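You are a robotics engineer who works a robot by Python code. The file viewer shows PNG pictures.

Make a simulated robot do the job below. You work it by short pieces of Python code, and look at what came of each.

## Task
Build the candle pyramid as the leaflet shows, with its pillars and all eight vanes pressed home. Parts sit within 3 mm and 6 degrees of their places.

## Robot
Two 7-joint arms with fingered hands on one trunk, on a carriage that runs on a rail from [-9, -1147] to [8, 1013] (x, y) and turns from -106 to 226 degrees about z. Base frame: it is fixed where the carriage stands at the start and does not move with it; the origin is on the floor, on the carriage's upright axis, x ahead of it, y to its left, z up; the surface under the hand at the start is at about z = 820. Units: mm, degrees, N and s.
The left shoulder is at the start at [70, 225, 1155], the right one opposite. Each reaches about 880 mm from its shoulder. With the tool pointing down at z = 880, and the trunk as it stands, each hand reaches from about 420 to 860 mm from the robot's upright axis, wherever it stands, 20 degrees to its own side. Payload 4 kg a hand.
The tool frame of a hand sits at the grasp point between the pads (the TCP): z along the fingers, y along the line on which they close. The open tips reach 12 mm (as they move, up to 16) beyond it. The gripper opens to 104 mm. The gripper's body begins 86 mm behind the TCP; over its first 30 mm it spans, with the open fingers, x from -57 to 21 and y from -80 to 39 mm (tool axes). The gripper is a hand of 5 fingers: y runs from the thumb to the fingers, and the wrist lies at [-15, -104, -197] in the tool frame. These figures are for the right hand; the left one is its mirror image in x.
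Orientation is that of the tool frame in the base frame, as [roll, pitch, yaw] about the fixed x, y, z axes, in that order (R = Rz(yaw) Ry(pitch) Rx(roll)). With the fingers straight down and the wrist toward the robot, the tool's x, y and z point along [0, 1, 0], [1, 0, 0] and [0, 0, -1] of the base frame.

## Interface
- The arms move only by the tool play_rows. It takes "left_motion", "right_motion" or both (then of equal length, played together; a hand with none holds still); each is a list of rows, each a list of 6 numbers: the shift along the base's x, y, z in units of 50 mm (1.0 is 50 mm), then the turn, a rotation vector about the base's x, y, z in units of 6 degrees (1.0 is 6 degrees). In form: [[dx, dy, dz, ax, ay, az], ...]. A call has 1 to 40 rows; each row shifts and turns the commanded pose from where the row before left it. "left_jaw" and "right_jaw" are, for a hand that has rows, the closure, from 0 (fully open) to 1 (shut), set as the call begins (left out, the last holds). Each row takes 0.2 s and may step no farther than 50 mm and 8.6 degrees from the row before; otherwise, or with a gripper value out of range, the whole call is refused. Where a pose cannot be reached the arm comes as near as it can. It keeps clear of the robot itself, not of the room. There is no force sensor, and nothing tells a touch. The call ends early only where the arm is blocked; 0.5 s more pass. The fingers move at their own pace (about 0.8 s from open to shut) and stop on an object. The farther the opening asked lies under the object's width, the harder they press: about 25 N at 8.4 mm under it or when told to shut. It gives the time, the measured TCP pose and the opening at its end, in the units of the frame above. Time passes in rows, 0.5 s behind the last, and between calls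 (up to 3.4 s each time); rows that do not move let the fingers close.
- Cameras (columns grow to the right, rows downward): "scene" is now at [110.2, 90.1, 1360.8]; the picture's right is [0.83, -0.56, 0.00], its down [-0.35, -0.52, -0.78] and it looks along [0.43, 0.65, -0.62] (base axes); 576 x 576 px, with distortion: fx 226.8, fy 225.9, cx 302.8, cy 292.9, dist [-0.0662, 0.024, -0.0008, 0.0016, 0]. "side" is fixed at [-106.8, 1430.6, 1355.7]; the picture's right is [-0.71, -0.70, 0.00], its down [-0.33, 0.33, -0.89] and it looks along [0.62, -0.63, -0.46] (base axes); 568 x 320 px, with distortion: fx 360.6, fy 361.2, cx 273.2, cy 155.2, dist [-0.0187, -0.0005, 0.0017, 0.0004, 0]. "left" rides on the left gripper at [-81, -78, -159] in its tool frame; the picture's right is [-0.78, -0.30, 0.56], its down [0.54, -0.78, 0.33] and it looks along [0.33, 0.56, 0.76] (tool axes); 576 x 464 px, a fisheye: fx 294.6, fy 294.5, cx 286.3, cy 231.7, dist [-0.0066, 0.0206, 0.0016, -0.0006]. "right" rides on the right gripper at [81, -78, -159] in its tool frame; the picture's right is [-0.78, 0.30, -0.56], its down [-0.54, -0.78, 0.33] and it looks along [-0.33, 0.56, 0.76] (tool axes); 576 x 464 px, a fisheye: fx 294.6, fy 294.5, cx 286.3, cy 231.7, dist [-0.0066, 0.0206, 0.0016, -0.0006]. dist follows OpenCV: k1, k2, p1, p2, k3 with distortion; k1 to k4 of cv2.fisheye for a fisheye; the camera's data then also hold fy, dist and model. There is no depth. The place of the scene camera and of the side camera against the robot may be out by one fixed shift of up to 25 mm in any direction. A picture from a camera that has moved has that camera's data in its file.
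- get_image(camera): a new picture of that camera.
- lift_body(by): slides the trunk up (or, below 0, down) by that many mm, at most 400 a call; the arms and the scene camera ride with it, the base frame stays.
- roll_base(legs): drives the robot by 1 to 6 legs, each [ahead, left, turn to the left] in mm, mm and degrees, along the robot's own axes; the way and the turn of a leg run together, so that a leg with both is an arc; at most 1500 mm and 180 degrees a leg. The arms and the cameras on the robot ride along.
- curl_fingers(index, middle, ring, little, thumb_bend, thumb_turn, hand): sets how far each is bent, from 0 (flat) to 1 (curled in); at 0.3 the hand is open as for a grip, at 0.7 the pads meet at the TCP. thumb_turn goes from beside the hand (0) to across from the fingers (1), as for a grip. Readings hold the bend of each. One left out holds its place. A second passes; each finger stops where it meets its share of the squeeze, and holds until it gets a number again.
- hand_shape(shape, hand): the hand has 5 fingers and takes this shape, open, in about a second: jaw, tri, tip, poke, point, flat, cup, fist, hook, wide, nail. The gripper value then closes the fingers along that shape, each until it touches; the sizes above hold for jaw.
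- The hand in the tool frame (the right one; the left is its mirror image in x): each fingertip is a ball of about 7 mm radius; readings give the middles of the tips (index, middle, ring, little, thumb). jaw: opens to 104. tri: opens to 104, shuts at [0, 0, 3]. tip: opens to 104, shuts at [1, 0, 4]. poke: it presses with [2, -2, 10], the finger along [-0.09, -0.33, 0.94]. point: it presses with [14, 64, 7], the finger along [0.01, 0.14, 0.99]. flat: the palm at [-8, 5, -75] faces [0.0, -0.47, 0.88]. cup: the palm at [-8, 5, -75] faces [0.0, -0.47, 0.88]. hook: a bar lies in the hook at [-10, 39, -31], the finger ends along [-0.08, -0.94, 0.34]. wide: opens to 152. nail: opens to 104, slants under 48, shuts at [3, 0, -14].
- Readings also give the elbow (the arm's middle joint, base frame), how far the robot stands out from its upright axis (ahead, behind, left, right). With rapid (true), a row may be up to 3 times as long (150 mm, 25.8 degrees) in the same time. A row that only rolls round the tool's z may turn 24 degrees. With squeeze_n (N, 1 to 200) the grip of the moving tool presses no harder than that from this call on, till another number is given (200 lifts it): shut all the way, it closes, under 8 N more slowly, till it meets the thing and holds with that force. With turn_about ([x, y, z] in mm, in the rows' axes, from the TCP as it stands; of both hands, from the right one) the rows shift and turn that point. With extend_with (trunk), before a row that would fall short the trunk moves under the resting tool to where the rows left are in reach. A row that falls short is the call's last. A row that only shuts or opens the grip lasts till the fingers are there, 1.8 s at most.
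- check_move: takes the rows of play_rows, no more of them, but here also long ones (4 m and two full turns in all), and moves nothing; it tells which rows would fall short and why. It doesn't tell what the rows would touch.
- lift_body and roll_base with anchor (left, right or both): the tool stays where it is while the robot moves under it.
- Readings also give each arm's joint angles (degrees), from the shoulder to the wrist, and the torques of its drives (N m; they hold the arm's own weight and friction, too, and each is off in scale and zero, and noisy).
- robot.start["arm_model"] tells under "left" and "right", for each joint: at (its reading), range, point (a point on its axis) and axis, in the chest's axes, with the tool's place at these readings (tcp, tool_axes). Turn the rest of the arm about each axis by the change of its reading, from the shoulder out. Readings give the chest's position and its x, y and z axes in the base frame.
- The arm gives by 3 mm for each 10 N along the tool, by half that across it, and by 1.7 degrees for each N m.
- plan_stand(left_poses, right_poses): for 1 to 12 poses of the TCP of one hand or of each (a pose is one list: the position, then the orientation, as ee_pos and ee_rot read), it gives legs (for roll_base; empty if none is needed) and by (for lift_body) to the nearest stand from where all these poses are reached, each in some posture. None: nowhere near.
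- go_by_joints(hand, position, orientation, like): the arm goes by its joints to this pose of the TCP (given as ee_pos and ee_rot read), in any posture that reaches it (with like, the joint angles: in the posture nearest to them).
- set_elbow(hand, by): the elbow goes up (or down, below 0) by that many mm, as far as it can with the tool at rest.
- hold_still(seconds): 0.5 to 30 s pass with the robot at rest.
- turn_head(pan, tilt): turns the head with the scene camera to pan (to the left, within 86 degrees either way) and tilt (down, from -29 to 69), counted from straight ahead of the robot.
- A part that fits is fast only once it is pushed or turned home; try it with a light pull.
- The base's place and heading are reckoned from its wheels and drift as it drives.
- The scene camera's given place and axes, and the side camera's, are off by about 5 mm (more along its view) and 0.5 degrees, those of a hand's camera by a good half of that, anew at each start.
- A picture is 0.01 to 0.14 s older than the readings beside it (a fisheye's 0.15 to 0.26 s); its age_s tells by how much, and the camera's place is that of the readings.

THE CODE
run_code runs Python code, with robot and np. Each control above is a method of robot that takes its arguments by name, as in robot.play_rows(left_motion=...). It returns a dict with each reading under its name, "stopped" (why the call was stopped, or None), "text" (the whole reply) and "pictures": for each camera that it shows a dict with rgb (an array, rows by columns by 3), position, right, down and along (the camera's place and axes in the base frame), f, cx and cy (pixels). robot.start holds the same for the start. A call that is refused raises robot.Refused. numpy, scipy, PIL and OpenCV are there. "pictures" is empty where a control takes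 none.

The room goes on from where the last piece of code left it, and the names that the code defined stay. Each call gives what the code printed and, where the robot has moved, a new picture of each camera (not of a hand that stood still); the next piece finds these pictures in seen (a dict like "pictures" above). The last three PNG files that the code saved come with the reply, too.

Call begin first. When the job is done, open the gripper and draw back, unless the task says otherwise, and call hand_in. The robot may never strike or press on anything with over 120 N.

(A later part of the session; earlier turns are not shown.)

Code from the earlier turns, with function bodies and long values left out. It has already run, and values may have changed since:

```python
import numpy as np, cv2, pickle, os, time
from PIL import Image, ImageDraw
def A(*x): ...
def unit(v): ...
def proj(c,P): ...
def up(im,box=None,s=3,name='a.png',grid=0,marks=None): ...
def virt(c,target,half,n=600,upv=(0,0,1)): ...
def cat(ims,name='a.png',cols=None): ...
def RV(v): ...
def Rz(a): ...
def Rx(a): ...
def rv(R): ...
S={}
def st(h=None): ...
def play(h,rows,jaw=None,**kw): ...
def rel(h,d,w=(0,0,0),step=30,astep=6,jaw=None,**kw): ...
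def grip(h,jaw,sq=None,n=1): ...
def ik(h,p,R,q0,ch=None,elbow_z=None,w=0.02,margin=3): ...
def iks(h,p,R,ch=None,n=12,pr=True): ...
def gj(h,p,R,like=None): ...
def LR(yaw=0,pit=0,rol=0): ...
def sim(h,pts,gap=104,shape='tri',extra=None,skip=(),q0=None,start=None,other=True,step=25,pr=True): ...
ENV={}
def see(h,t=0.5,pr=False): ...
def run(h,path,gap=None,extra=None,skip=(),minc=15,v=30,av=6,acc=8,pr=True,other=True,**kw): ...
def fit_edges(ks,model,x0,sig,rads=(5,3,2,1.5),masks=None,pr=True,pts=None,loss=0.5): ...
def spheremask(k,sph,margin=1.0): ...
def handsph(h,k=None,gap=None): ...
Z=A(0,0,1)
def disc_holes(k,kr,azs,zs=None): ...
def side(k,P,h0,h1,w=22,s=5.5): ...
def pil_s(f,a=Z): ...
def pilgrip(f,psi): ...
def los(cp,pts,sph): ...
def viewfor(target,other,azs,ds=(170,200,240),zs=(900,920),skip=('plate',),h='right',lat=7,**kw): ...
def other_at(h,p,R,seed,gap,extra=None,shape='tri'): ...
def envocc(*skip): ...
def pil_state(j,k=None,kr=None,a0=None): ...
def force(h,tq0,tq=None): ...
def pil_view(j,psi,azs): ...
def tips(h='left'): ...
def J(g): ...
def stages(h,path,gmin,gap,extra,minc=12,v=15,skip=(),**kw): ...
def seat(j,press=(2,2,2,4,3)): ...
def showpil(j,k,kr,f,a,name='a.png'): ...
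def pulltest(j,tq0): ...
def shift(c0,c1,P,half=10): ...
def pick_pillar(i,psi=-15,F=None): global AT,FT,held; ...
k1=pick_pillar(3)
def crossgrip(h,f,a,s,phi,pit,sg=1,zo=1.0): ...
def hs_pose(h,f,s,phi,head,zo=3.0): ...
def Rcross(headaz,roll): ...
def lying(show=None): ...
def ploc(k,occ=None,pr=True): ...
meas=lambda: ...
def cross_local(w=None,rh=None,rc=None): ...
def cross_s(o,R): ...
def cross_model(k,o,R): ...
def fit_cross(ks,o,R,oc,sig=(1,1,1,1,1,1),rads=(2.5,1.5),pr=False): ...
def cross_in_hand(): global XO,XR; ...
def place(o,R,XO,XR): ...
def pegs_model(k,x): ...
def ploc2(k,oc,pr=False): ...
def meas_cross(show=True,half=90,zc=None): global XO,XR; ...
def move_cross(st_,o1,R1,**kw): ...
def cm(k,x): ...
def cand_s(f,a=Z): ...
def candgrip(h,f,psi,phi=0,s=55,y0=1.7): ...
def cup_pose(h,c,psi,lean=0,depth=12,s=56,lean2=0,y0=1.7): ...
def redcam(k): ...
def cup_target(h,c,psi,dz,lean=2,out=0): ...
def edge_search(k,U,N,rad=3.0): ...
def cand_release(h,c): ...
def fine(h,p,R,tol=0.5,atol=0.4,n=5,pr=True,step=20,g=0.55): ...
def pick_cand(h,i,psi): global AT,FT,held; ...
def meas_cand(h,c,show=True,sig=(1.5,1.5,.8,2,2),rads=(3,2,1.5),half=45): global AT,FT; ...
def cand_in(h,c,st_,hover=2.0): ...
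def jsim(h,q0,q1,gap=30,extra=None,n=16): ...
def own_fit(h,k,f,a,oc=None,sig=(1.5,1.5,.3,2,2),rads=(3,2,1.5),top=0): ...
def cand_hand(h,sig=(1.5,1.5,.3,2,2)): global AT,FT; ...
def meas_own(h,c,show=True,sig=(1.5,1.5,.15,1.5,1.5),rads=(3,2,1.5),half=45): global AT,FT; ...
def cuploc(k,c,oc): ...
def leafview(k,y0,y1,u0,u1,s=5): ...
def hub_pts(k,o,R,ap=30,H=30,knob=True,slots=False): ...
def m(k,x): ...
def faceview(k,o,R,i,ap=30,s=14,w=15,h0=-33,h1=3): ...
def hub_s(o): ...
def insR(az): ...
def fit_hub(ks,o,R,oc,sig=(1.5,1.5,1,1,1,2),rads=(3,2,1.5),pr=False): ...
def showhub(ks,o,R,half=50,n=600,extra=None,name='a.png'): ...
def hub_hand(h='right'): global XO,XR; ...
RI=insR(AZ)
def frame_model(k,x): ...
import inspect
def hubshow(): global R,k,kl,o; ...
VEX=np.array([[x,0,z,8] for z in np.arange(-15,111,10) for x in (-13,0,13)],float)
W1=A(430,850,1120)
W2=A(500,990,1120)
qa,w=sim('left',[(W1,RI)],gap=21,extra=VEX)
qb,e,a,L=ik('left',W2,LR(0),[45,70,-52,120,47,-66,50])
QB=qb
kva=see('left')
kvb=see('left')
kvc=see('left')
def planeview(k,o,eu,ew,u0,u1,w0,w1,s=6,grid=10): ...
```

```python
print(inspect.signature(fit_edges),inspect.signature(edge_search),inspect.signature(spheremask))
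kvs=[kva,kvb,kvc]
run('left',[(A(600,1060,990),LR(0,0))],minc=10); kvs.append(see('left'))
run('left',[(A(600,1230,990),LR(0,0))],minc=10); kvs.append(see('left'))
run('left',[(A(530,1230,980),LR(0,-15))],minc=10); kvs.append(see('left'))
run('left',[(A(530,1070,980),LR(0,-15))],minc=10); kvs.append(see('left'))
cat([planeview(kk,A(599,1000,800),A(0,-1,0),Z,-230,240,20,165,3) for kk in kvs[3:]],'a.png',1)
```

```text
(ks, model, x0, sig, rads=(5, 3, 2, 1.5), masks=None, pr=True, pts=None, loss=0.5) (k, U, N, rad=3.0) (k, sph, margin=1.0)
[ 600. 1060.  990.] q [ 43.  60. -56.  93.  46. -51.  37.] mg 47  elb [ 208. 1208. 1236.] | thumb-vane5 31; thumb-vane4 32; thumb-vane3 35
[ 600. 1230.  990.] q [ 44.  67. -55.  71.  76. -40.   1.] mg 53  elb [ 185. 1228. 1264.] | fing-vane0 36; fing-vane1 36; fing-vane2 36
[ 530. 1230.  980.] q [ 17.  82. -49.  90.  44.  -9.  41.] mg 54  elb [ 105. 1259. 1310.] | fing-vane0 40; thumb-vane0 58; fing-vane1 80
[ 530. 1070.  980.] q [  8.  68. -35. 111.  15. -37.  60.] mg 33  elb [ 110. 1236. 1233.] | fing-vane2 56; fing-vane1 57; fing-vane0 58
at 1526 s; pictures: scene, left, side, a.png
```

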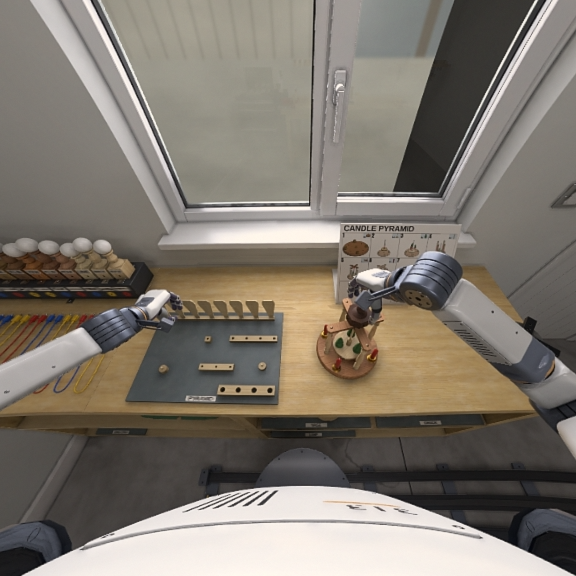

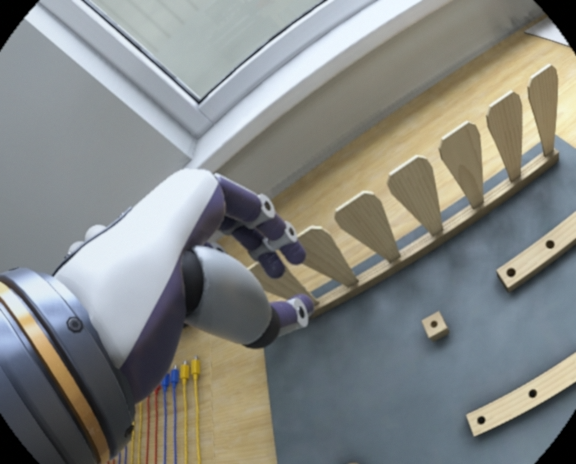

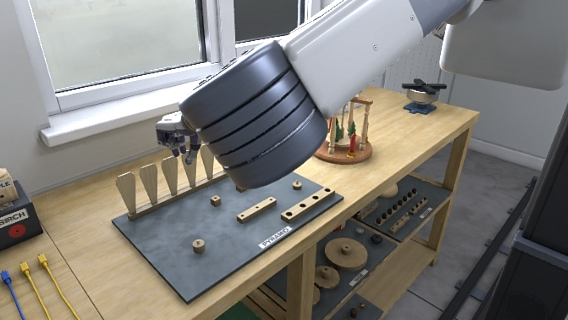

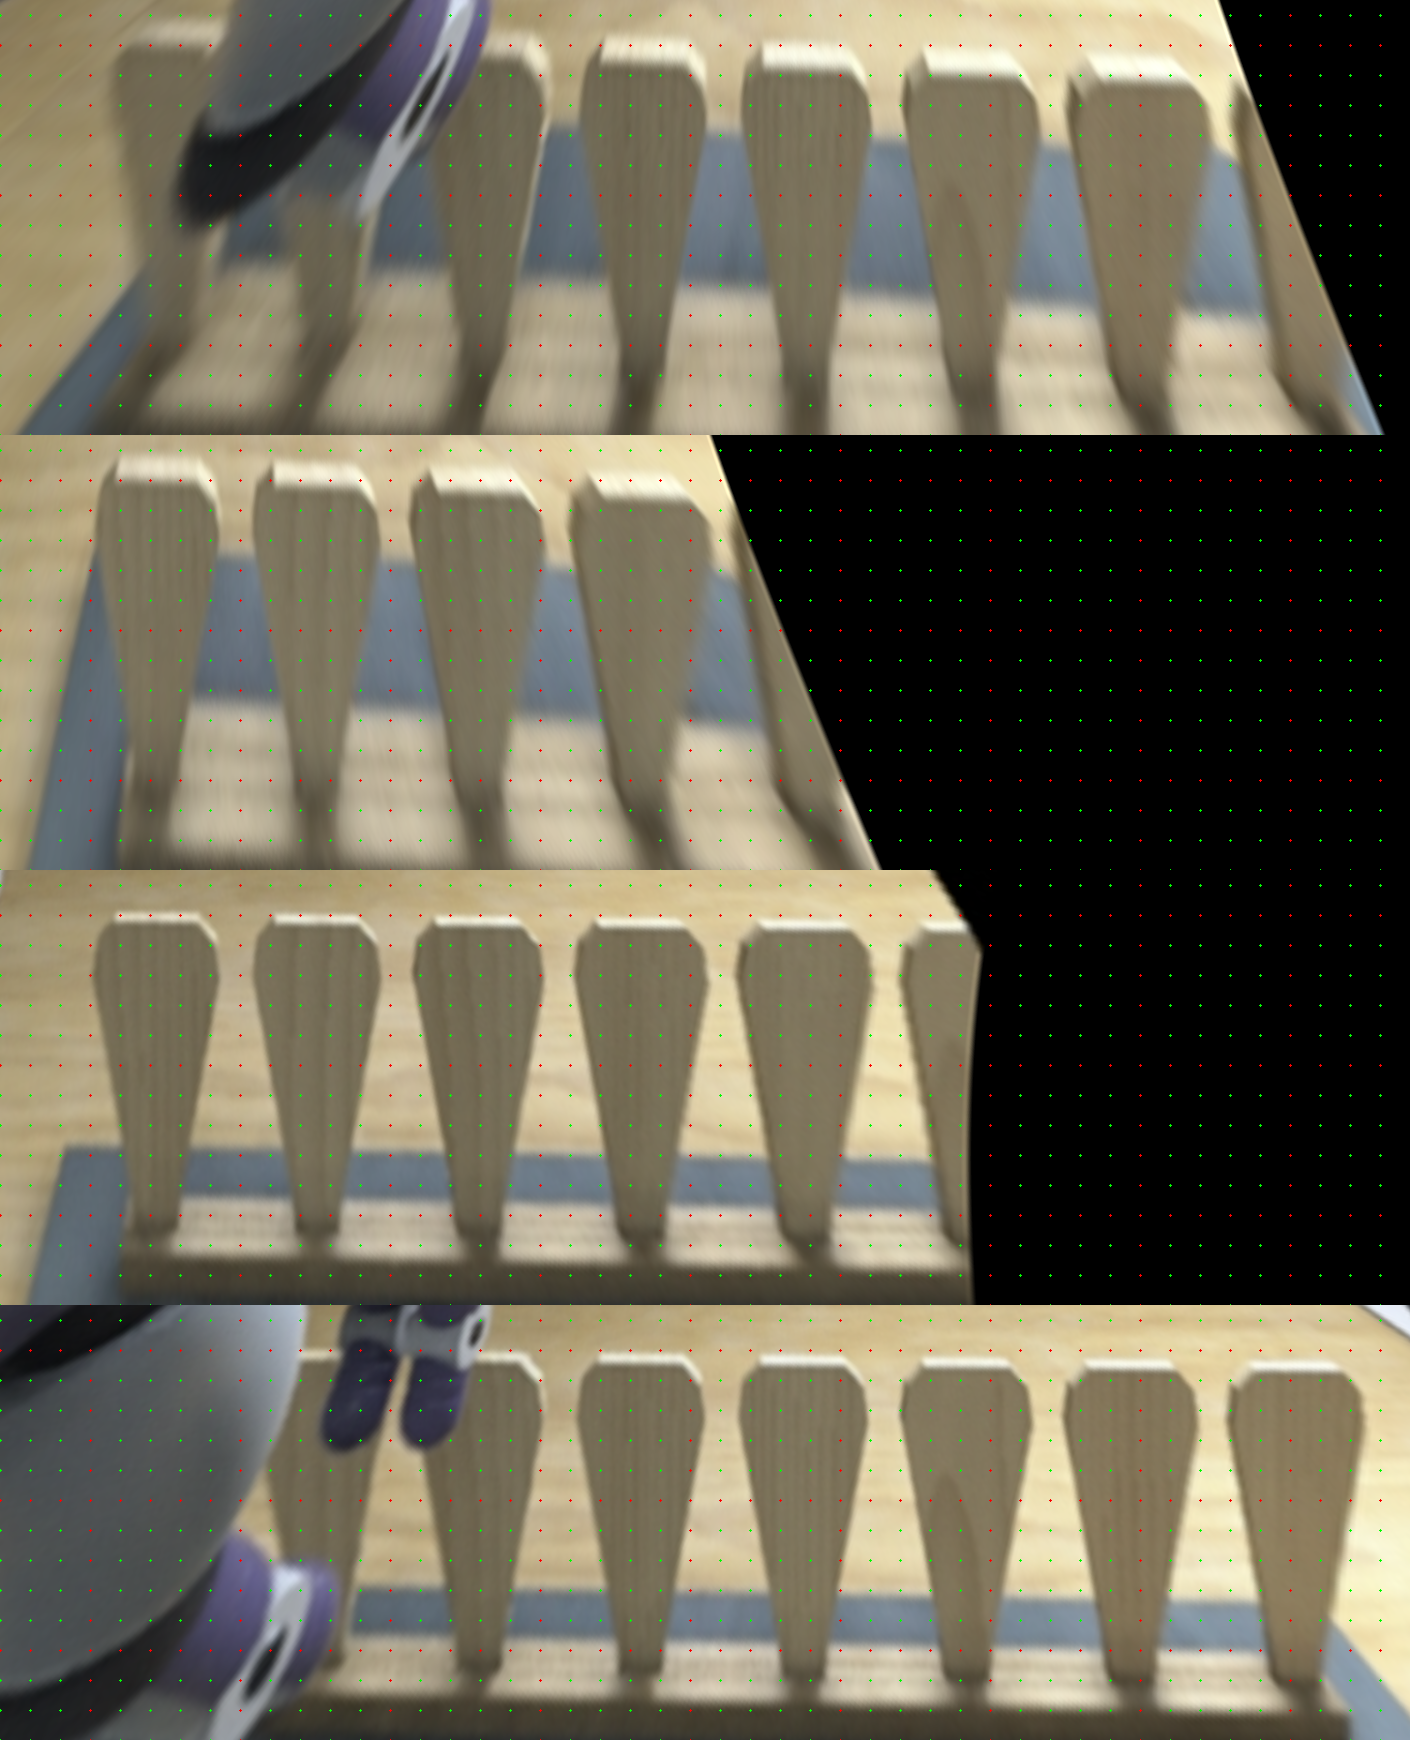

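```python
VSH=A(14.3,20.2,6.5,21.2,18,7.3); VL=104.5; VT=3.0
def vane_pts(k,o,R,sh=None,z0=0,z1=98,dz=6,face=None):
    a,b,zb,c,zc,d=VSH if sh is None else sh
    s=np.sign(((k['position']-o)@R)[1]) if face is None else face
    P=[];T=[]
    def seg(p,q,ts):
        p=A(p);q=A(q)
        for t in ts:
            m=p+t*(q-p)
            if z0<=m[1]<=z1+1e-6: P.append([m[0],s*VT/2,m[1]]); T.append(unit(A(q[0]-p[0],0,q[1]-p[1])))
    seg((-a,0),(a,0),np.linspace(.15,.85,5))
    for sg in (-1,1):
        if z0==0: seg((sg*a,0),(sg*b,zb),[.35,.65]); seg((sg*b,zb),(sg*c,zc),[.3,.7])
        n=int((VL-zc)/dz)
        zz=np.arange(22,z1+1e-6,dz); zz=zz[zz>=z0]
        for z in zz:
            t=(z-zc)/(VL-zc); P.append([sg*(c+t*(d-c)),s*VT/2,z]); T.append(unit(A(sg*(d-c),0,VL-zc)))
    return A(P)@R.T+o,A(T)@R.T
def rackpose(x,i):
    Q=Rz(-0.9+x[3]); return A(596.8+x[0],800+x[1],945.7+x[2])+Q[:,1]*(54+x[4])*(7-i),Q@LR(0)
def rm(k,x):
    PT=[vane_pts(k,*rackpose(x,i),sh=VSH+x[5:]) for i in range(8)]
    return np.vstack([p for p,t in PT]),np.vstack([t for p,t in PT])
mk=[spheremask(kk,handsph('left',kk,21),2) for kk in kvs]
x=fit_edges(kvs,rm,np.zeros(11),[2,2,2,1,.3,1,1,1,1,2,1],rads=(2.5,2,1.5),masks=mk)
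XRK=x.copy(); VSH=VSH+x[5:]; print(VSH)
VP=[]
for i in range(8):
    o0,R0=rackpose(XRK,i)
    y=fit_edges(kvs,lambda k,y:vane_pts(k,o0+y[:3],RV(y[3:])@R0),np.zeros(6),[1,1,.5,1,1,1],rads=(2,1.5),masks=mk,pr=False)
    VP.append((o0+y[:3],RV(y[3:])@R0)); print(i,o0,np.round(y,2))
cat([up(v,None,1,None,marks=proj(v,np.vstack([vane_pts(kk,*VP[i])[0] for i in range(8)]))) for kk,tg in ((kvb,A(597,830,900)),(kvs[4],A(600,1140,900)),(kvs[6],A(600,990,900))) for v in [virt(kk,tg,80,600)]],'a.png')
```

```text
fit [ 0.32  0.48  0.17  0.12 -0.    0.07 -0.13  0.25  0.42 -0.26 -0.88] sd [0.06 0.04 0.09 0.01 0.01 0.33 0.22 0.49 0.11 0.62 0.08] n 1171 med 0.24
[14.37 20.07  6.75 21.62 17.74  6.42]
0 [ 602.24 1178.43  945.87] [-0.13  0.13  0.32 -0.15 -0.06 -0.4 ]
1 [ 601.51 1124.44  945.87] [-0.1   0.1   0.32 -0.22 -0.03 -0.45]
2 [ 600.77 1070.45  945.87] [ 0.    0.06  0.16  0.03  0.05 -0.63]
3 [ 600.04 1016.46  945.87] [ 0.31  0.15 -0.02 -0.   -0.01 -2.22]
4 [599.31 962.46 945.87] [ 0.6  -0.03 -0.22 -0.02 -0.27 -2.63]
5 [598.58 908.47 945.87] [ 0.17  0.02 -0.15  0.02  0.01 -0.92]
6 [597.85 854.48 945.87] [ 0.04  0.05 -0.37  0.11 -0.16 -1.01]
7 [597.12 800.48 945.87] [ 0.27  0.02 -0.46  0.   -0.39 -1.52]
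at 1526 s; pictures: a.png
```

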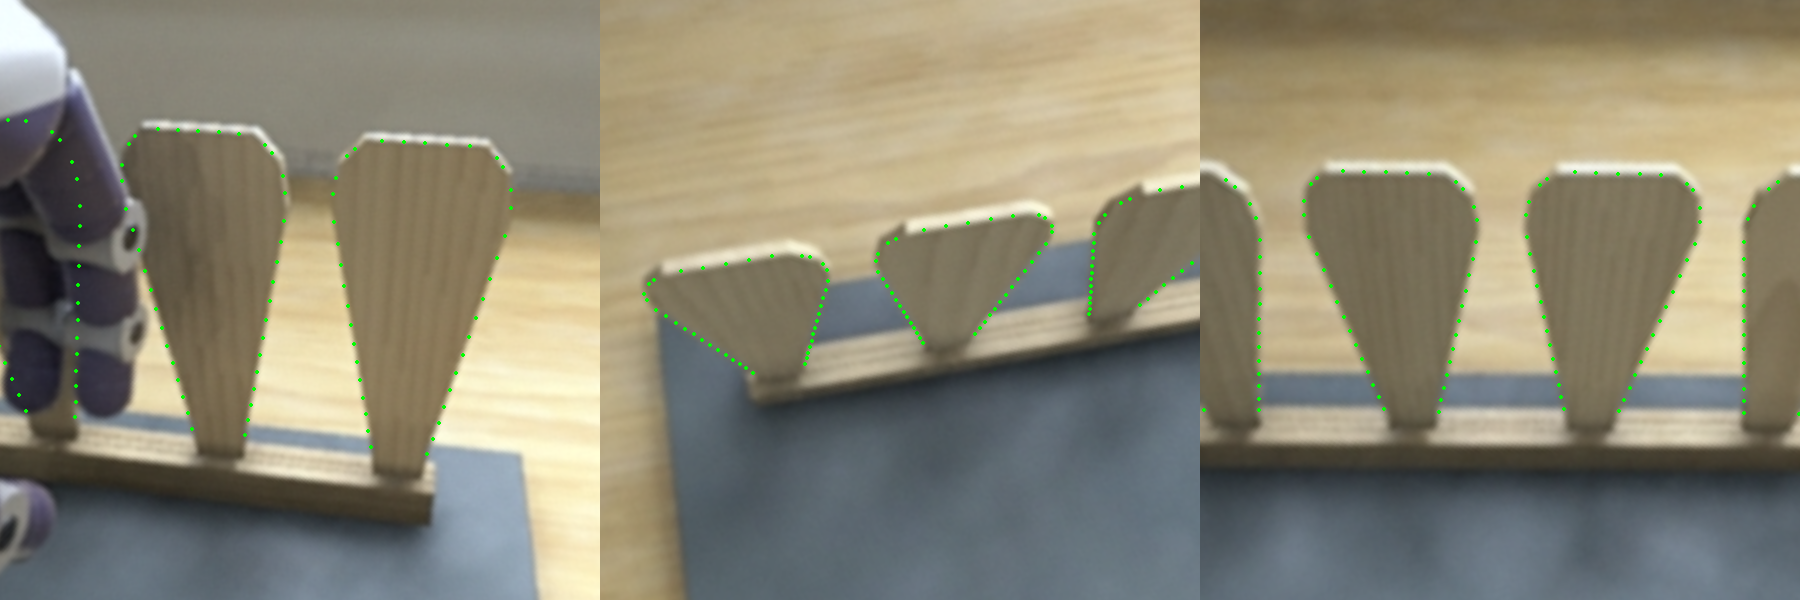

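```python
for i in range(8):
    o0,R0=rackpose(XRK,i); VP[i]=(o0+A(0.15,0,0),R0)
def vsph(o,R,L=116):
    P=[[x,0,z,3] for z in np.arange(3,L,6) for w in [np.interp(z,[0,7,18,104,116],[14,20,21.6,7,5])] for x in np.linspace(-w+3,w-3,max(1,int(w/3.5)))]
    P=A(P); return np.c_[P[:,:3]@R.T+o,P[:,3]]
for i in range(8): ENV['vane%d'%i]=vsph(*VP[i],104)
KN=A(479.4,541.3,1062)
sim('right',[(KN+A(0,0,30),LR(20))]+[(KN,LR(p)) for p in (20,35,50,65,80,95,110,125)],gap=20,skip=('hub','shaft'),other=False)
print()
sim('right',[(KN+A(0,0,30),LR(20))]+[(KN,LR(p)) for p in (20,0,-20,-40,-55,-70,-90)],gap=20,skip=('hub','shaft'),other=False)
for p in (65,110): print(p); iks('right',KN,LR(p),n=16)
```

```text
[ 479.  541. 1092.] q [ 31.  43. -36. 129.  38. -87.  34.] mg 15  elb [ 223.  252. 1153.] | fing-cross 81; thumb-cross 81; fing-P0 94
[ 479.  541. 1062.] q [ 27.  43. -38. 127.  34. -82.  34.] mg 16  elb [ 208.  251. 1145.] | fing-cross 51; thumb-cross 51; fing-P0 70
[ 479.  541. 1062.] q [ 29.  47. -37. 124.  47. -74.  18.] mg 18  elb [ 207.  234. 1162.] | fing-cross 51; thumb-cross 51; fing-P0 69
[ 479.  541. 1062.] q [ 32.  49. -38. 120.  60. -70.   0.] mg 22  elb [ 212.  226. 1176.] | fing-cross 51; thumb-cross 51; fing-P0 69
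[ 479.  541. 1062.] q [ 35.  49. -40. 115.  72. -70. -19.] mg 27  elb [ 222.  226. 1183.] | fing-cross 51; thumb-cross 51; fing-P3 70
[ 479.  541. 1062.] q [ 39.  47. -41. 109.  82. -75. -37.] mg 32  elb [ 238.  234. 1187.] | fing-cross 51; thumb-cross 51; fing-P3 70
[ 479.  541. 1062.] q [ 42.  44. -43. 103.  89. -82. -52.] mg 33  elb [ 257.  246. 1189.] | fing-cross 51; thumb-cross 51; fing-P3 70
[ 479.  541. 1062.] q [ 46.  41. -46.  97.  94. -90. -66.] mg 25  elb [ 277.  262. 1192.] | fing-cross 51; thumb-cross 51; fing-P3 71
[ 479.  541. 1062.] q [ 50.  37. -49.  92.  96. -98. -79.] mg 17  elb [ 298.  279. 1196.] | fing-cross 51; thumb-cross 51; fing-P3 70

[ 479.  541. 1092.] q [ 31.  43. -36. 129.  38. -87.  34.] mg 15  elb [ 223.  252. 1153.] | fing-cross 81; thumb-cross 81; fing-P0 94
[ 479.  541. 1062.] q [ 27.  43. -38. 127.  34. -82.  34.] mg 16  elb [ 208.  251. 1145.] | fing-cross 51; thumb-cross 51; fing-P0 70
[ 479.  541. 1062.] q [ 27.  36. -40. 129.  20. -96.  51.] mg 15  elb [ 218.  282. 1123.] | fing-cross 51; thumb-cross 51; fing-P0 70
[ 479.  541. 1062.] q [  28.   29.  -42.  127.    8. -110.   65.] mg 5  elb [ 233.  321. 1105.] | fing-cross 51; thumb-cross 51; fing-P0 69
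[ 479.  541. 1062.] q [  73.   38.  -92.  122.   41. -107.  121.] mg 6  elb [ 344.  281. 1284.] | fing-cross 51; thumb-cross 51; fing-P1 69
[ 479.  541. 1062.] q [  79.   33.  -98.  117.   52. -111.  138.] mg 4  elb [ 365.  304. 1309.] | fing-cross 51; thumb-cross 51; fing-P1 69
[ 479.  541. 1062.] q [  86.   29. -104.  112.   64. -110.  154.] mg 5  elb [ 382.  327. 1338.] | fing-cross 51; thumb-cross 51; fing-P1 69
[ 479.  541. 1062.] q [  86.   26. -103.  102.   76. -111.  164.] mg 4 err 15.6 elb [ 388.  340. 1340.] | fing-cross 51; thumb-cross 51; fing-P1 70
65
[ 80.  60. -97. 115.  86. -41. -12.] margin 29 elbow [ 261.  190. 1331.] wrist [ 449.  440. 1259.]
[ 52.  57. -62. 115.  79. -57. -15.] margin 29 elbow [ 239.  198. 1249.] wrist [ 449.  440. 1259.]
[ 36.  49. -41. 115.  73. -70. -19.] margin 29 elbow [ 223.  225. 1186.] wrist [ 449.  440. 1259.]
[ 112.   49. -139.  115.  102.  -19.  -15.] margin 8 elbow [ 295.  224. 1440.] wrist [ 449.  440. 1259.]
[-59. 140.  27. 115. 128.  -9. -36.] margin 7 elbow [ 312.  260. 1486.] wrist [ 449.  440. 1259.]
110
[ 70.  50. -81.  97. 111. -70. -70.] margin 45 elbow [ 298.  228. 1289.] wrist [ 529.  448. 1259.]
[  95.   47. -115.   97.  130.  -55.  -80.] margin 32 elbow [ 320.  237. 1378.] wrist [ 529.  448. 1259.]
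[ 47.  42. -47.  97.  95. -89. -66.] margin 26 elbow [ 278.  259. 1196.] wrist [ 529.  448. 1259.]
[ 107.   41. -134.   97.  -34.   48.   89.] margin 13 elbow [ 333.  260. 1430.] wrist [ 529.  448. 1259.]
[  37.   32.  -30.   97.   84. -102.  -66.] margin 13 elbow [ 268.  303. 1143.] wrist [ 529.  448. 1259.]
at 1526 s; pictures: none, as the robot has not moved
```

```python
GD=21.0
def vane_over(i,dz=0):
    o,R=VP[i]; p=o+R[:,2]*GD
    run('left',[(p+A(0,0,55),R)],minc=8,pr=False)
    if abs(S['left_finger_gap']-18)>4: grip('left',J(18),25)
    fine('left',p+A(0,0,40),R,tol=0.6,pr=False)
    rel('left',(0,0,-39),step=8)
    k=fine('left',p,R,tol=0.4,step=4)
    return k
run('left',[(A(560,1000,1010),LR(0))],minc=10)
k=vane_over(7)
print(tips('left'))
v=virt(k,k['p']+k['R'][:,2]*20,70,800)
cat([up(v,None,1,None,marks=proj(v,vane_pts(k,*VP[7])[0]))],'a.png')
```

```text
[ 560. 1000. 1010.] q [ 32.  56. -44. 107.  37. -64.  43.] mg 34  elb [ 193. 1198. 1204.] | fing-vane2 53; fing-vane3 53; fing-vane4 59
fine left 5 at [596.58 799.65 924.99] err [ 0.69  0.84 -0.13] [ 0.09 -0.11 -0.02]
[ -8.8  16.9   3.2   9.5  16.1   2.9   0.6 -17.5   3.1]
at 1541 s; pictures: scene, left, side, a.png
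```

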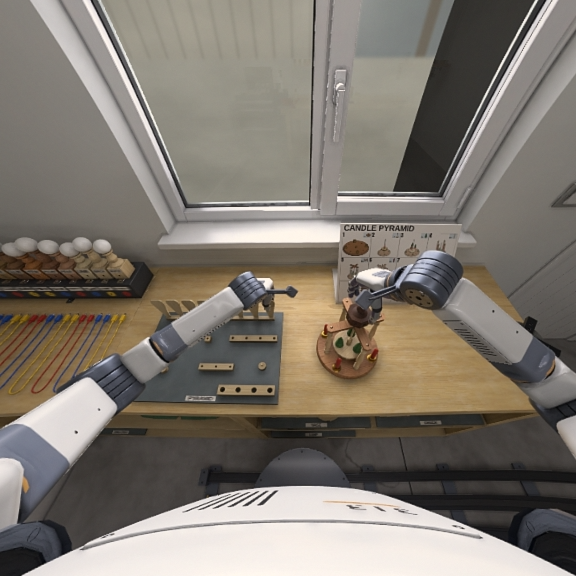

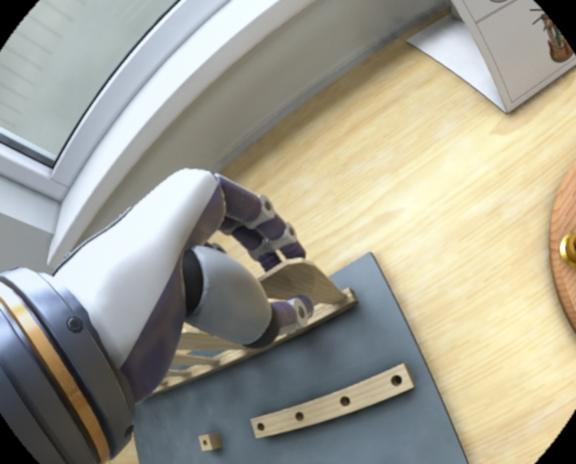

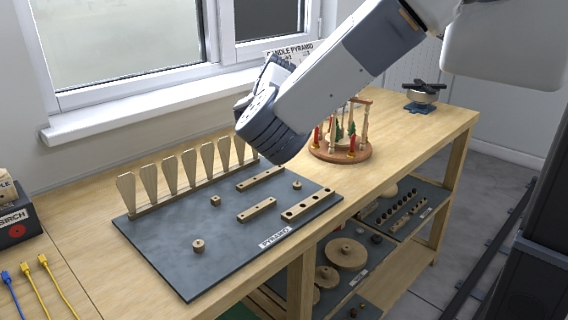

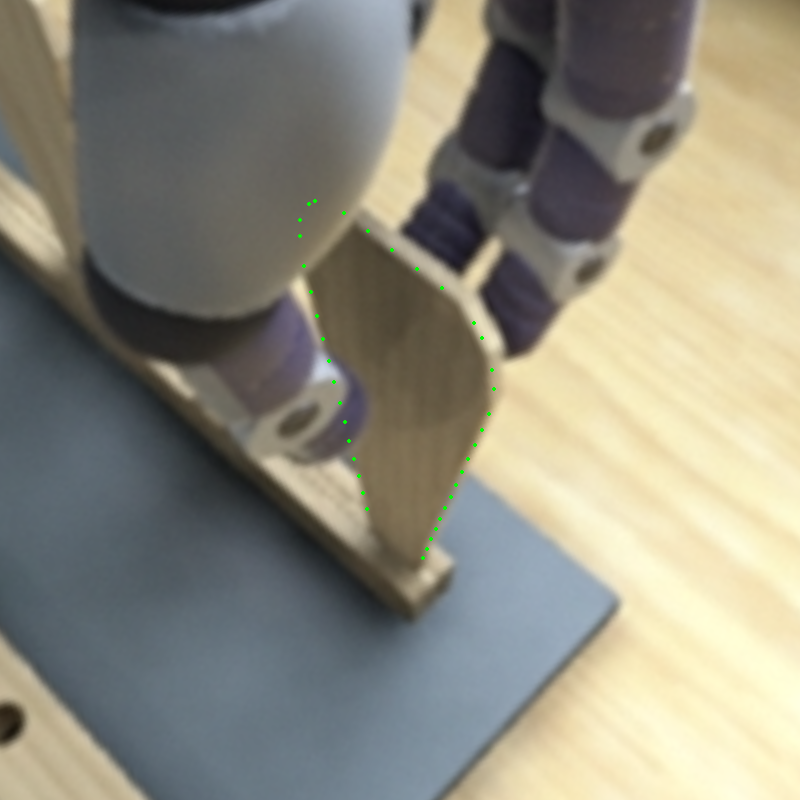

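```python
rel('left',(0.9,0.5,0),step=1); k=see('left'); print(k['p'])
grip('left',J(7),25); print(S['left_finger_gap'],tips('left'))
grip('left',1.0,25); print(S['left_finger_gap'],tips('left'))
k=see('left'); print(k['p'],rv(k['R']@VP[7][1].T))
tq0=A(S['left_joint torques'])
def vane_hand(k,VO,VR,show=True,sig=(.7,.4,.7,1,1,.7),rads=(2.5,2,1.5)):
    o0=k['p']+k['R']@VO; R0=k['R']@VR; c=o0+R0[:,2]*24
    def m(k_,y):
        Q=R0@RV(y[3:]); return vane_pts(k_,c+R0@y[:3]-Q[:,2]*24,Q)
    y=fit_edges([k],m,np.zeros(6),sig,rads=rads,masks=[spheremask(k,handsph('left',k),0.5)],pr=False)
    Q=R0@RV(y[3:]); o=c+R0@y[:3]-Q[:,2]*24
    VO=k['R'].T@(o-k['p']); VR=k['R'].T@Q
    print('in hand',np.round(VO,2),np.round(rv(VR),2),'tip',np.round(VO+VR[:,2]*116,2),S['left_finger_gap'])
    v=virt(k,o+Q[:,2]*55,55,600)
    return VO,VR,up(v,None,1,None,marks=proj(v,vane_pts(k,o,Q)[0]))
VO,VR,I1=vane_hand(k,k['R'].T@(VP[7][0]-k['p']),k['R'].T@VP[7][1])
rel('left',(0,0,6),step=2); k=see('left'); print(k['p'],force('left',tq0))
VO,VR,I2=vane_hand(k,VO,VR)
cat([I1,I2],'a.png')
```

```text
[598.04 799.48 924.3 ]
8.4 [-8.3  8.8  3.6  8.8  8.5  2.5 -0.8 -6.2  1.2]
6.2 [-6.8  8.2  2.8 10.9  7.1  2.7 -0.2 -4.7  1.2]
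[597.81 800.   924.67] [-0.16  0.05 -0.04]
in hand [  0.88  -0.39 -21.42] [ 0.26 -0.18 -0.11] tip [ 0.52 -0.92 94.58] 6.2
[598.19 800.91 930.75] [-0.89 -0.05  2.75]
in hand [  0.94  -0.13 -21.57] [ 0.62 -0.67 -0.26] tip [-0.41 -1.38 94.42] 4.9
at 1547 s; pictures: scene, left, side, a.png
```

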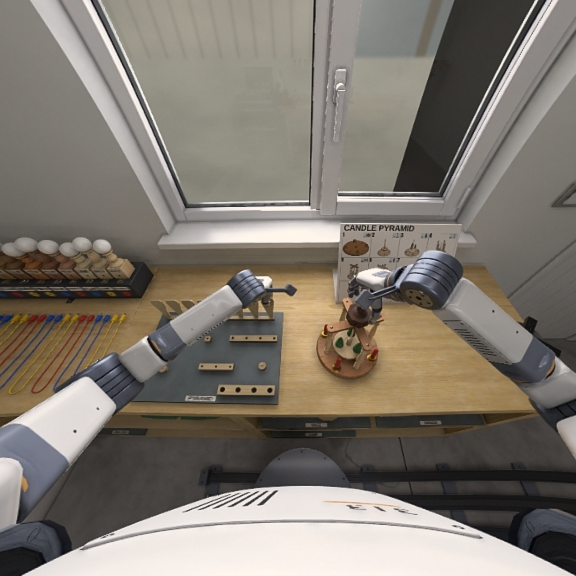

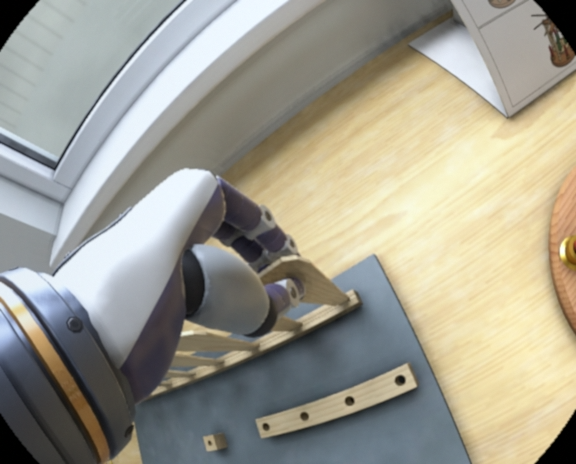

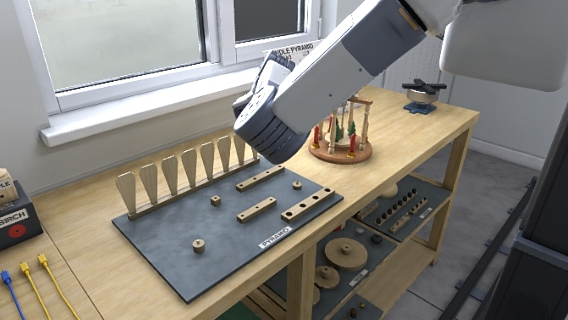

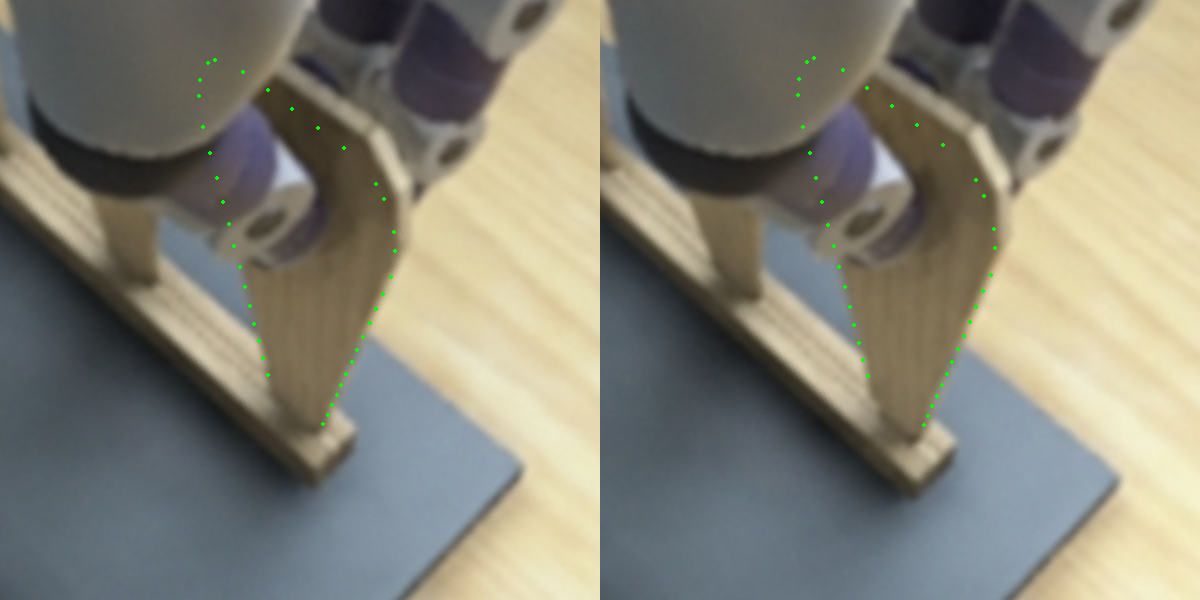

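```python
print(tips('left'))
rel('left',(0.5,0,10),step=2); k=see('left'); print(k['p'],force('left',tq0),S['left_finger_gap'],tips('left'))
rel('left',(0,0,20),step=4); k=see('left',1.5); print(k['p'],force('left',tq0),S['left_finger_gap'],tips('left'))
VO,VR,I2=vane_hand(k,A(0.5,2.5,-21.5),Rx(1.5),sig=(1,1,1,3,2,2),rads=(4,3,2,1.5))
v=virt(k,k['p']+k['R'][:,2]*40,60,900)
cat([I2,up(v,None,1,None)],'a.png')
```

```text
[-6.8  8.2  2.8  6.9  7.2  3.   0.4 -5.1  1.4]
[598.91 799.79 941.39] [ 0.92 -0.78 -0.07] 3.9 [-6.8  7.9  2.9  6.9  7.2  3.   1.4 -5.   0.7]
[597.8  800.76 961.03] [ 0.62 -0.59  0.15] 4.4 [-7.5  8.7  3.4  8.8  6.4  2.7  0.  -5.5  0.8]
in hand [  1.64   4.05 -21.98] [ 4.83 -0.44  0.39] tip [ 0.79 -5.71 93.61] 4.4
at 1552 s; pictures: scene, left, side, a.png
```

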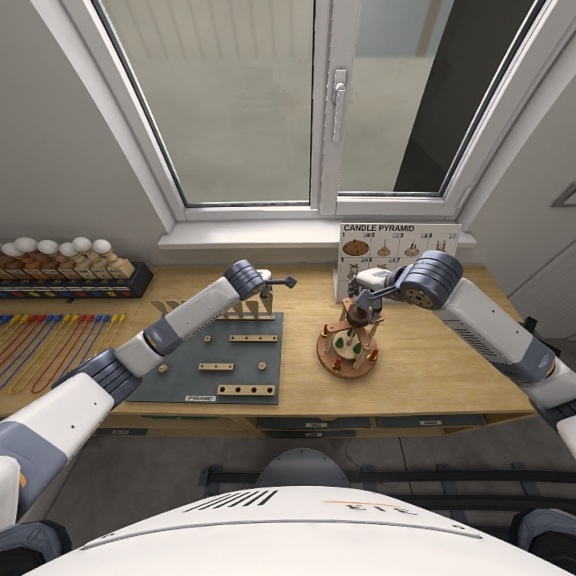

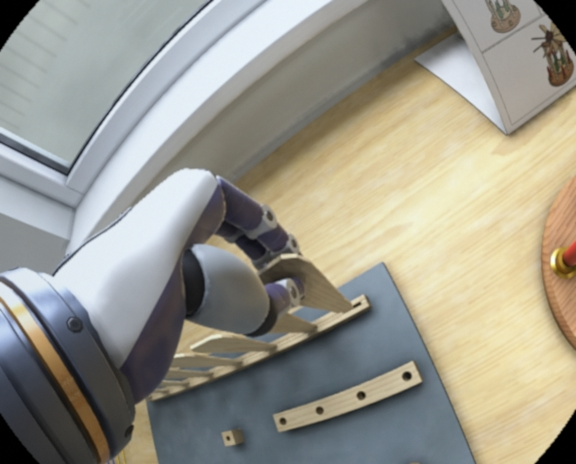

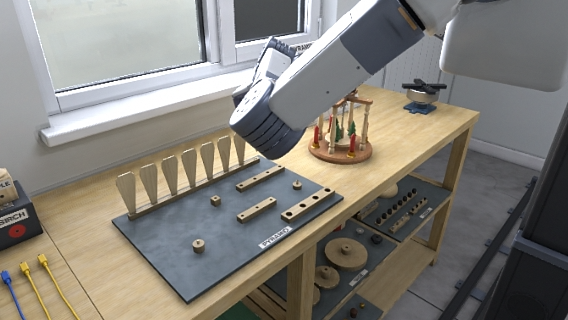

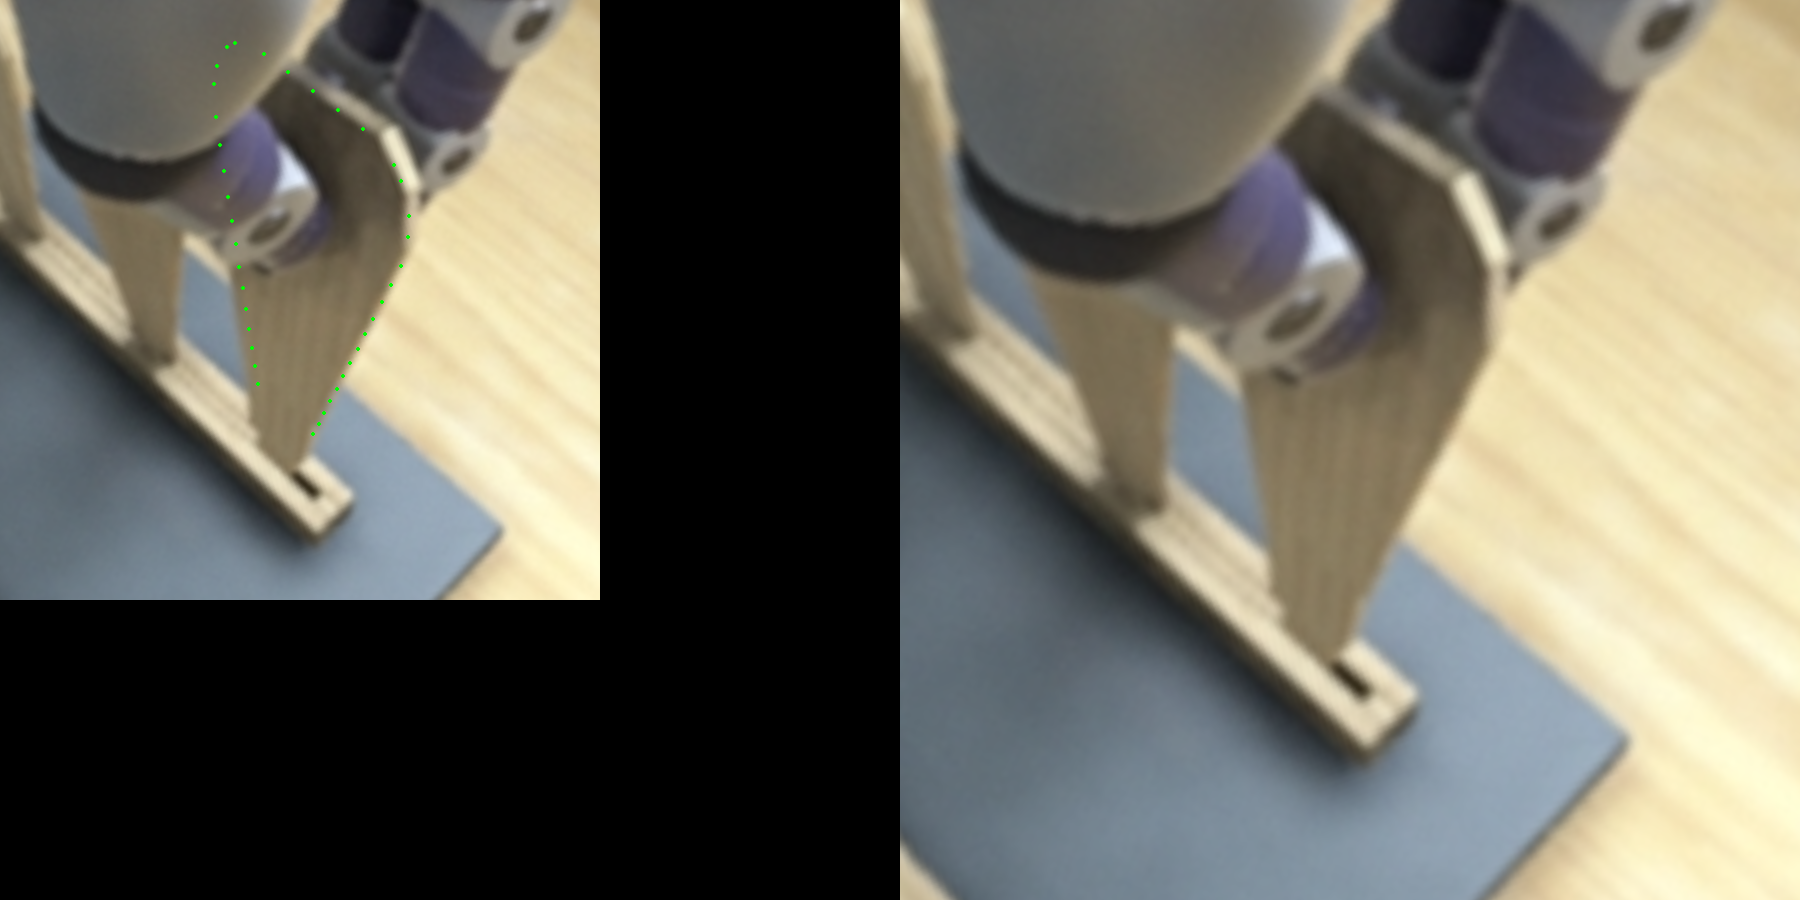

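```python
ENV.pop('vane7',None)
def vex(): return vsph(VO,VR,118)
stages('left',[[(A(597,801,1000),LR(0))],[(A(470,1040,1010),LR(0))]],1.0,4,vex(),minc=5,v=15)
k=see('left',1)
VO,VR,I2=vane_hand(k,A(0.5,3.5,-21.5),Rx(6),sig=(1,1,1,3,2,2),rads=(3,2,1.5))
o=k['p']+k['R']@VO; Q=k['R']@VR
cat([I2,planeview(k,o-Q[:,1]*1.5,Q[:,0],-Q[:,2],-35,35,-135,10,6)],'a.png')
```

```text
[598.4, 800.5, 1001.7] 5.3 [-7.9  9.   3.6  9.3  6.6  1.4 -1.  -3.9  0.2]
[470.0, 1038.6, 1009.3] 3.2 [-8.5  8.2  2.2  7.9  7.5  3.2 -2.1 -4.7  0.4]
in hand [  0.92   4.74 -21.67] [ 7.86 -0.62 -2.96] tip [ -0.74 -11.09  93.24] 3.2
at 1560 s; pictures: scene, left, side, a.png
```

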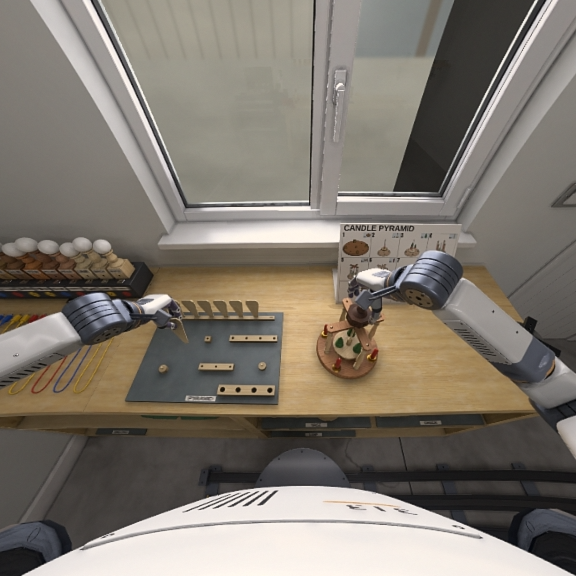

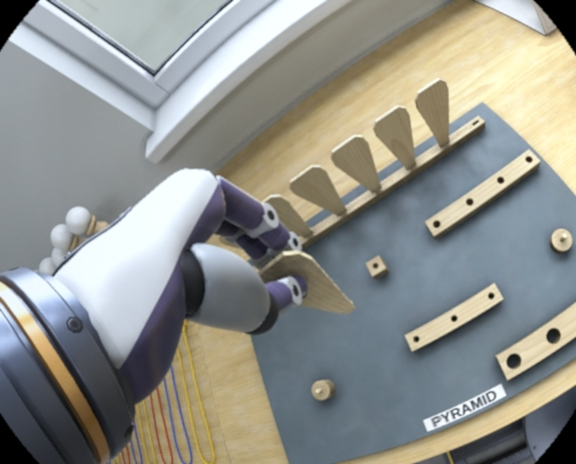

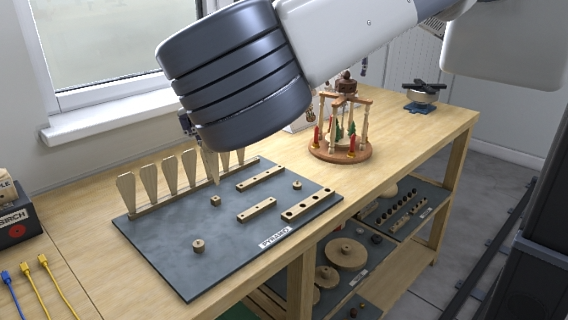

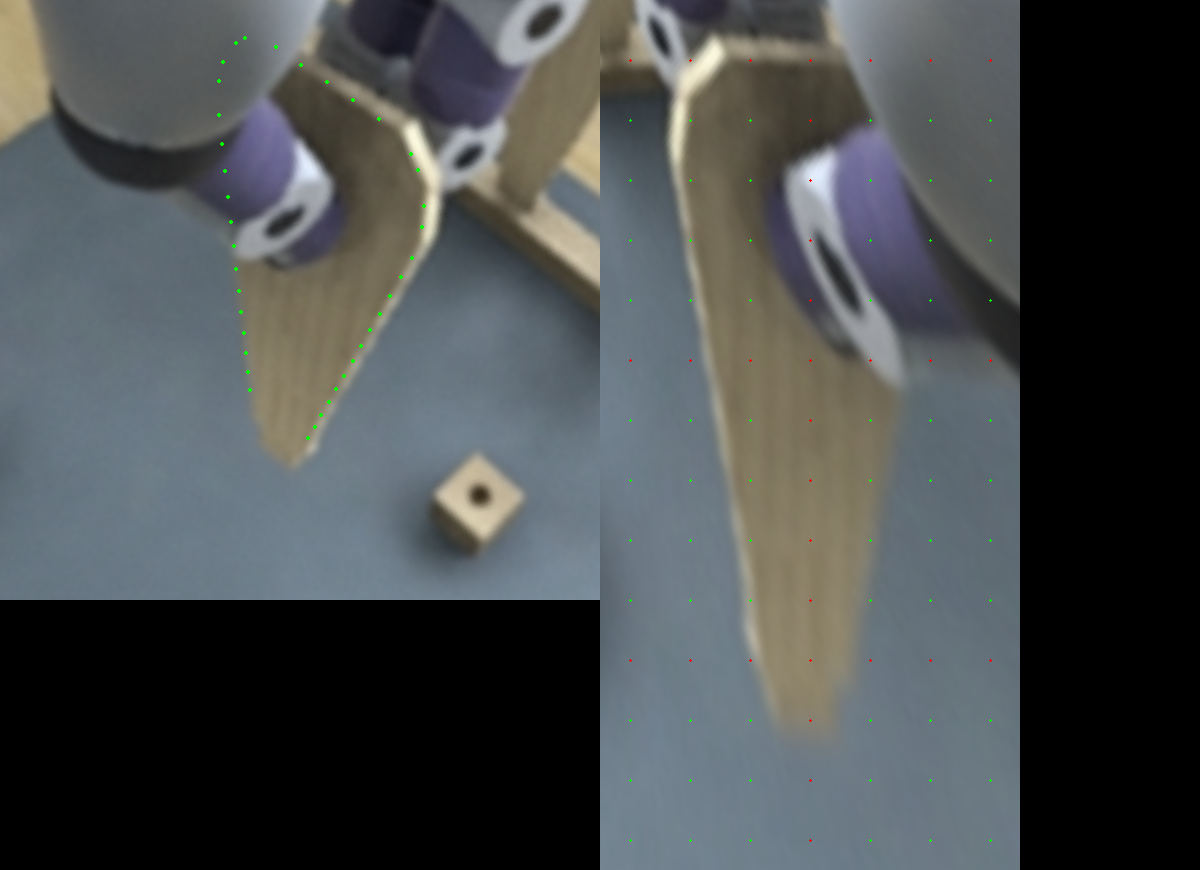

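```python
def flow(k0,k1,P,half=7):
    g=lambda c:cv2.cvtColor(np.asarray(c['rgb']).astype(np.uint8),cv2.COLOR_RGB2GRAY)
    u=np.float32(proj(k0,np.atleast_2d(P))).reshape(-1,1,2)
    p1,s,e=cv2.calcOpticalFlowPyrLK(g(k0),g(k1),u,None,winSize=(2*half+1,2*half+1),maxLevel=1)
    return (p1-u).reshape(-1,2)
k0=k; PP=np.array([o+Q[:,2]*110,o-Q[:,0]*17+Q[:,2]*3])
for i in range(4):
    k=see('left',3); print(flow(k0,k,PP).ravel(),S['left_finger_gap'],tips('left'))
```

```text
[-0.14 -0.79  0.39  0.31] 3.3 [-8.5  8.2  2.2  7.9  7.5  3.2 -0.5 -4.1  0.8]
[ 3.04  2.   -0.52 -0.05] 4.1 [-8.5  8.2  2.2 10.6  7.1  2.9 -0.5 -4.1  0.8]
[-0.29  3.32  0.09  2.78] 5.3 [-8.5  8.2  2.2 13.1  7.7  3.6  1.3 -5.   0.8]
[-3.47  2.67 18.73 10.97] 3.8 [-10.8   5.1   2.9   9.7   7.1   3.1   1.3  -5.    0.8]
at 1572 s; pictures: scene, side
```

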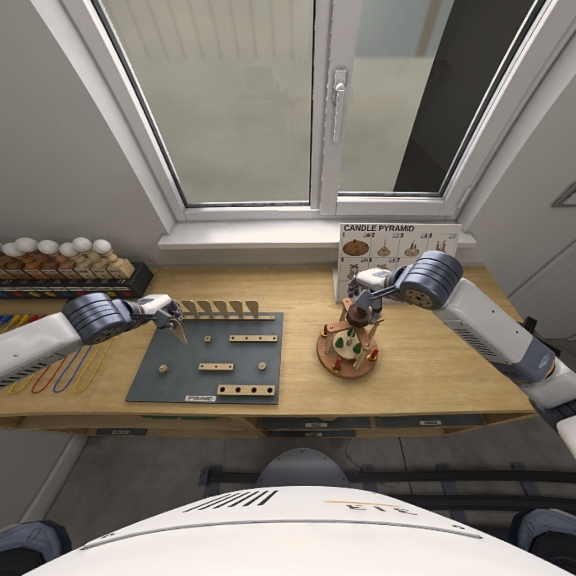

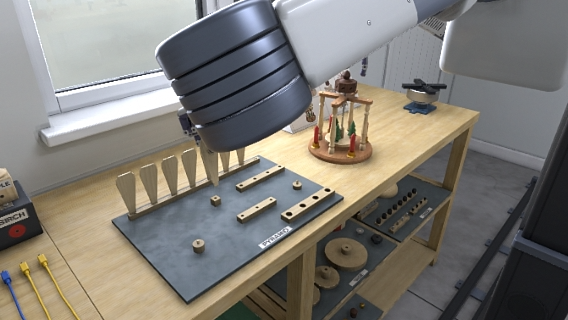

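```python
def snap(k,n=450): 
    v=virt(k,k['p']+k['R']@A(0,-3,35),60,n); return up(v,None,1,None)
ims=[snap(k0),snap(k)]
robot_r=play('left',[[0]*6],None,squeeze_n=200)
k1=see('left',1); ims.append(snap(k1)); print(S['left_finger_gap'],tips('left'))
for i in range(3):
    k=see('left',1.5); ims.append(snap(k)); print(flow(k1,k,PP).ravel(),S['left_finger_gap'],tips('left'))
cat(ims,'a.png',3)
print({kk:vv for kk,vv in S.items() if kk.startswith('left')})
```

```text
Traceback (most recent call last):
  File "code240", line 5, in <module>
    k1=see('left',1); ims.append(snap(k1)); print(S['left_finger_gap'],tips('left'))
  File "code40", line 5, in see
    K[h]=look(h,pr); return K[h]
         ~~~~^^^^^^
  File "code33", line 28, in look
    c=snap(h); return loc(c,pr)
  File "code240", line 2, in snap
    v=virt(k,k['p']+k['R']@A(0,-3,35),60,n); return up(v,None,1,None)
             ~^^^^^
TypeError: string indices must be integers, not 'str'
at 1573 s; pictures: scene, side
```

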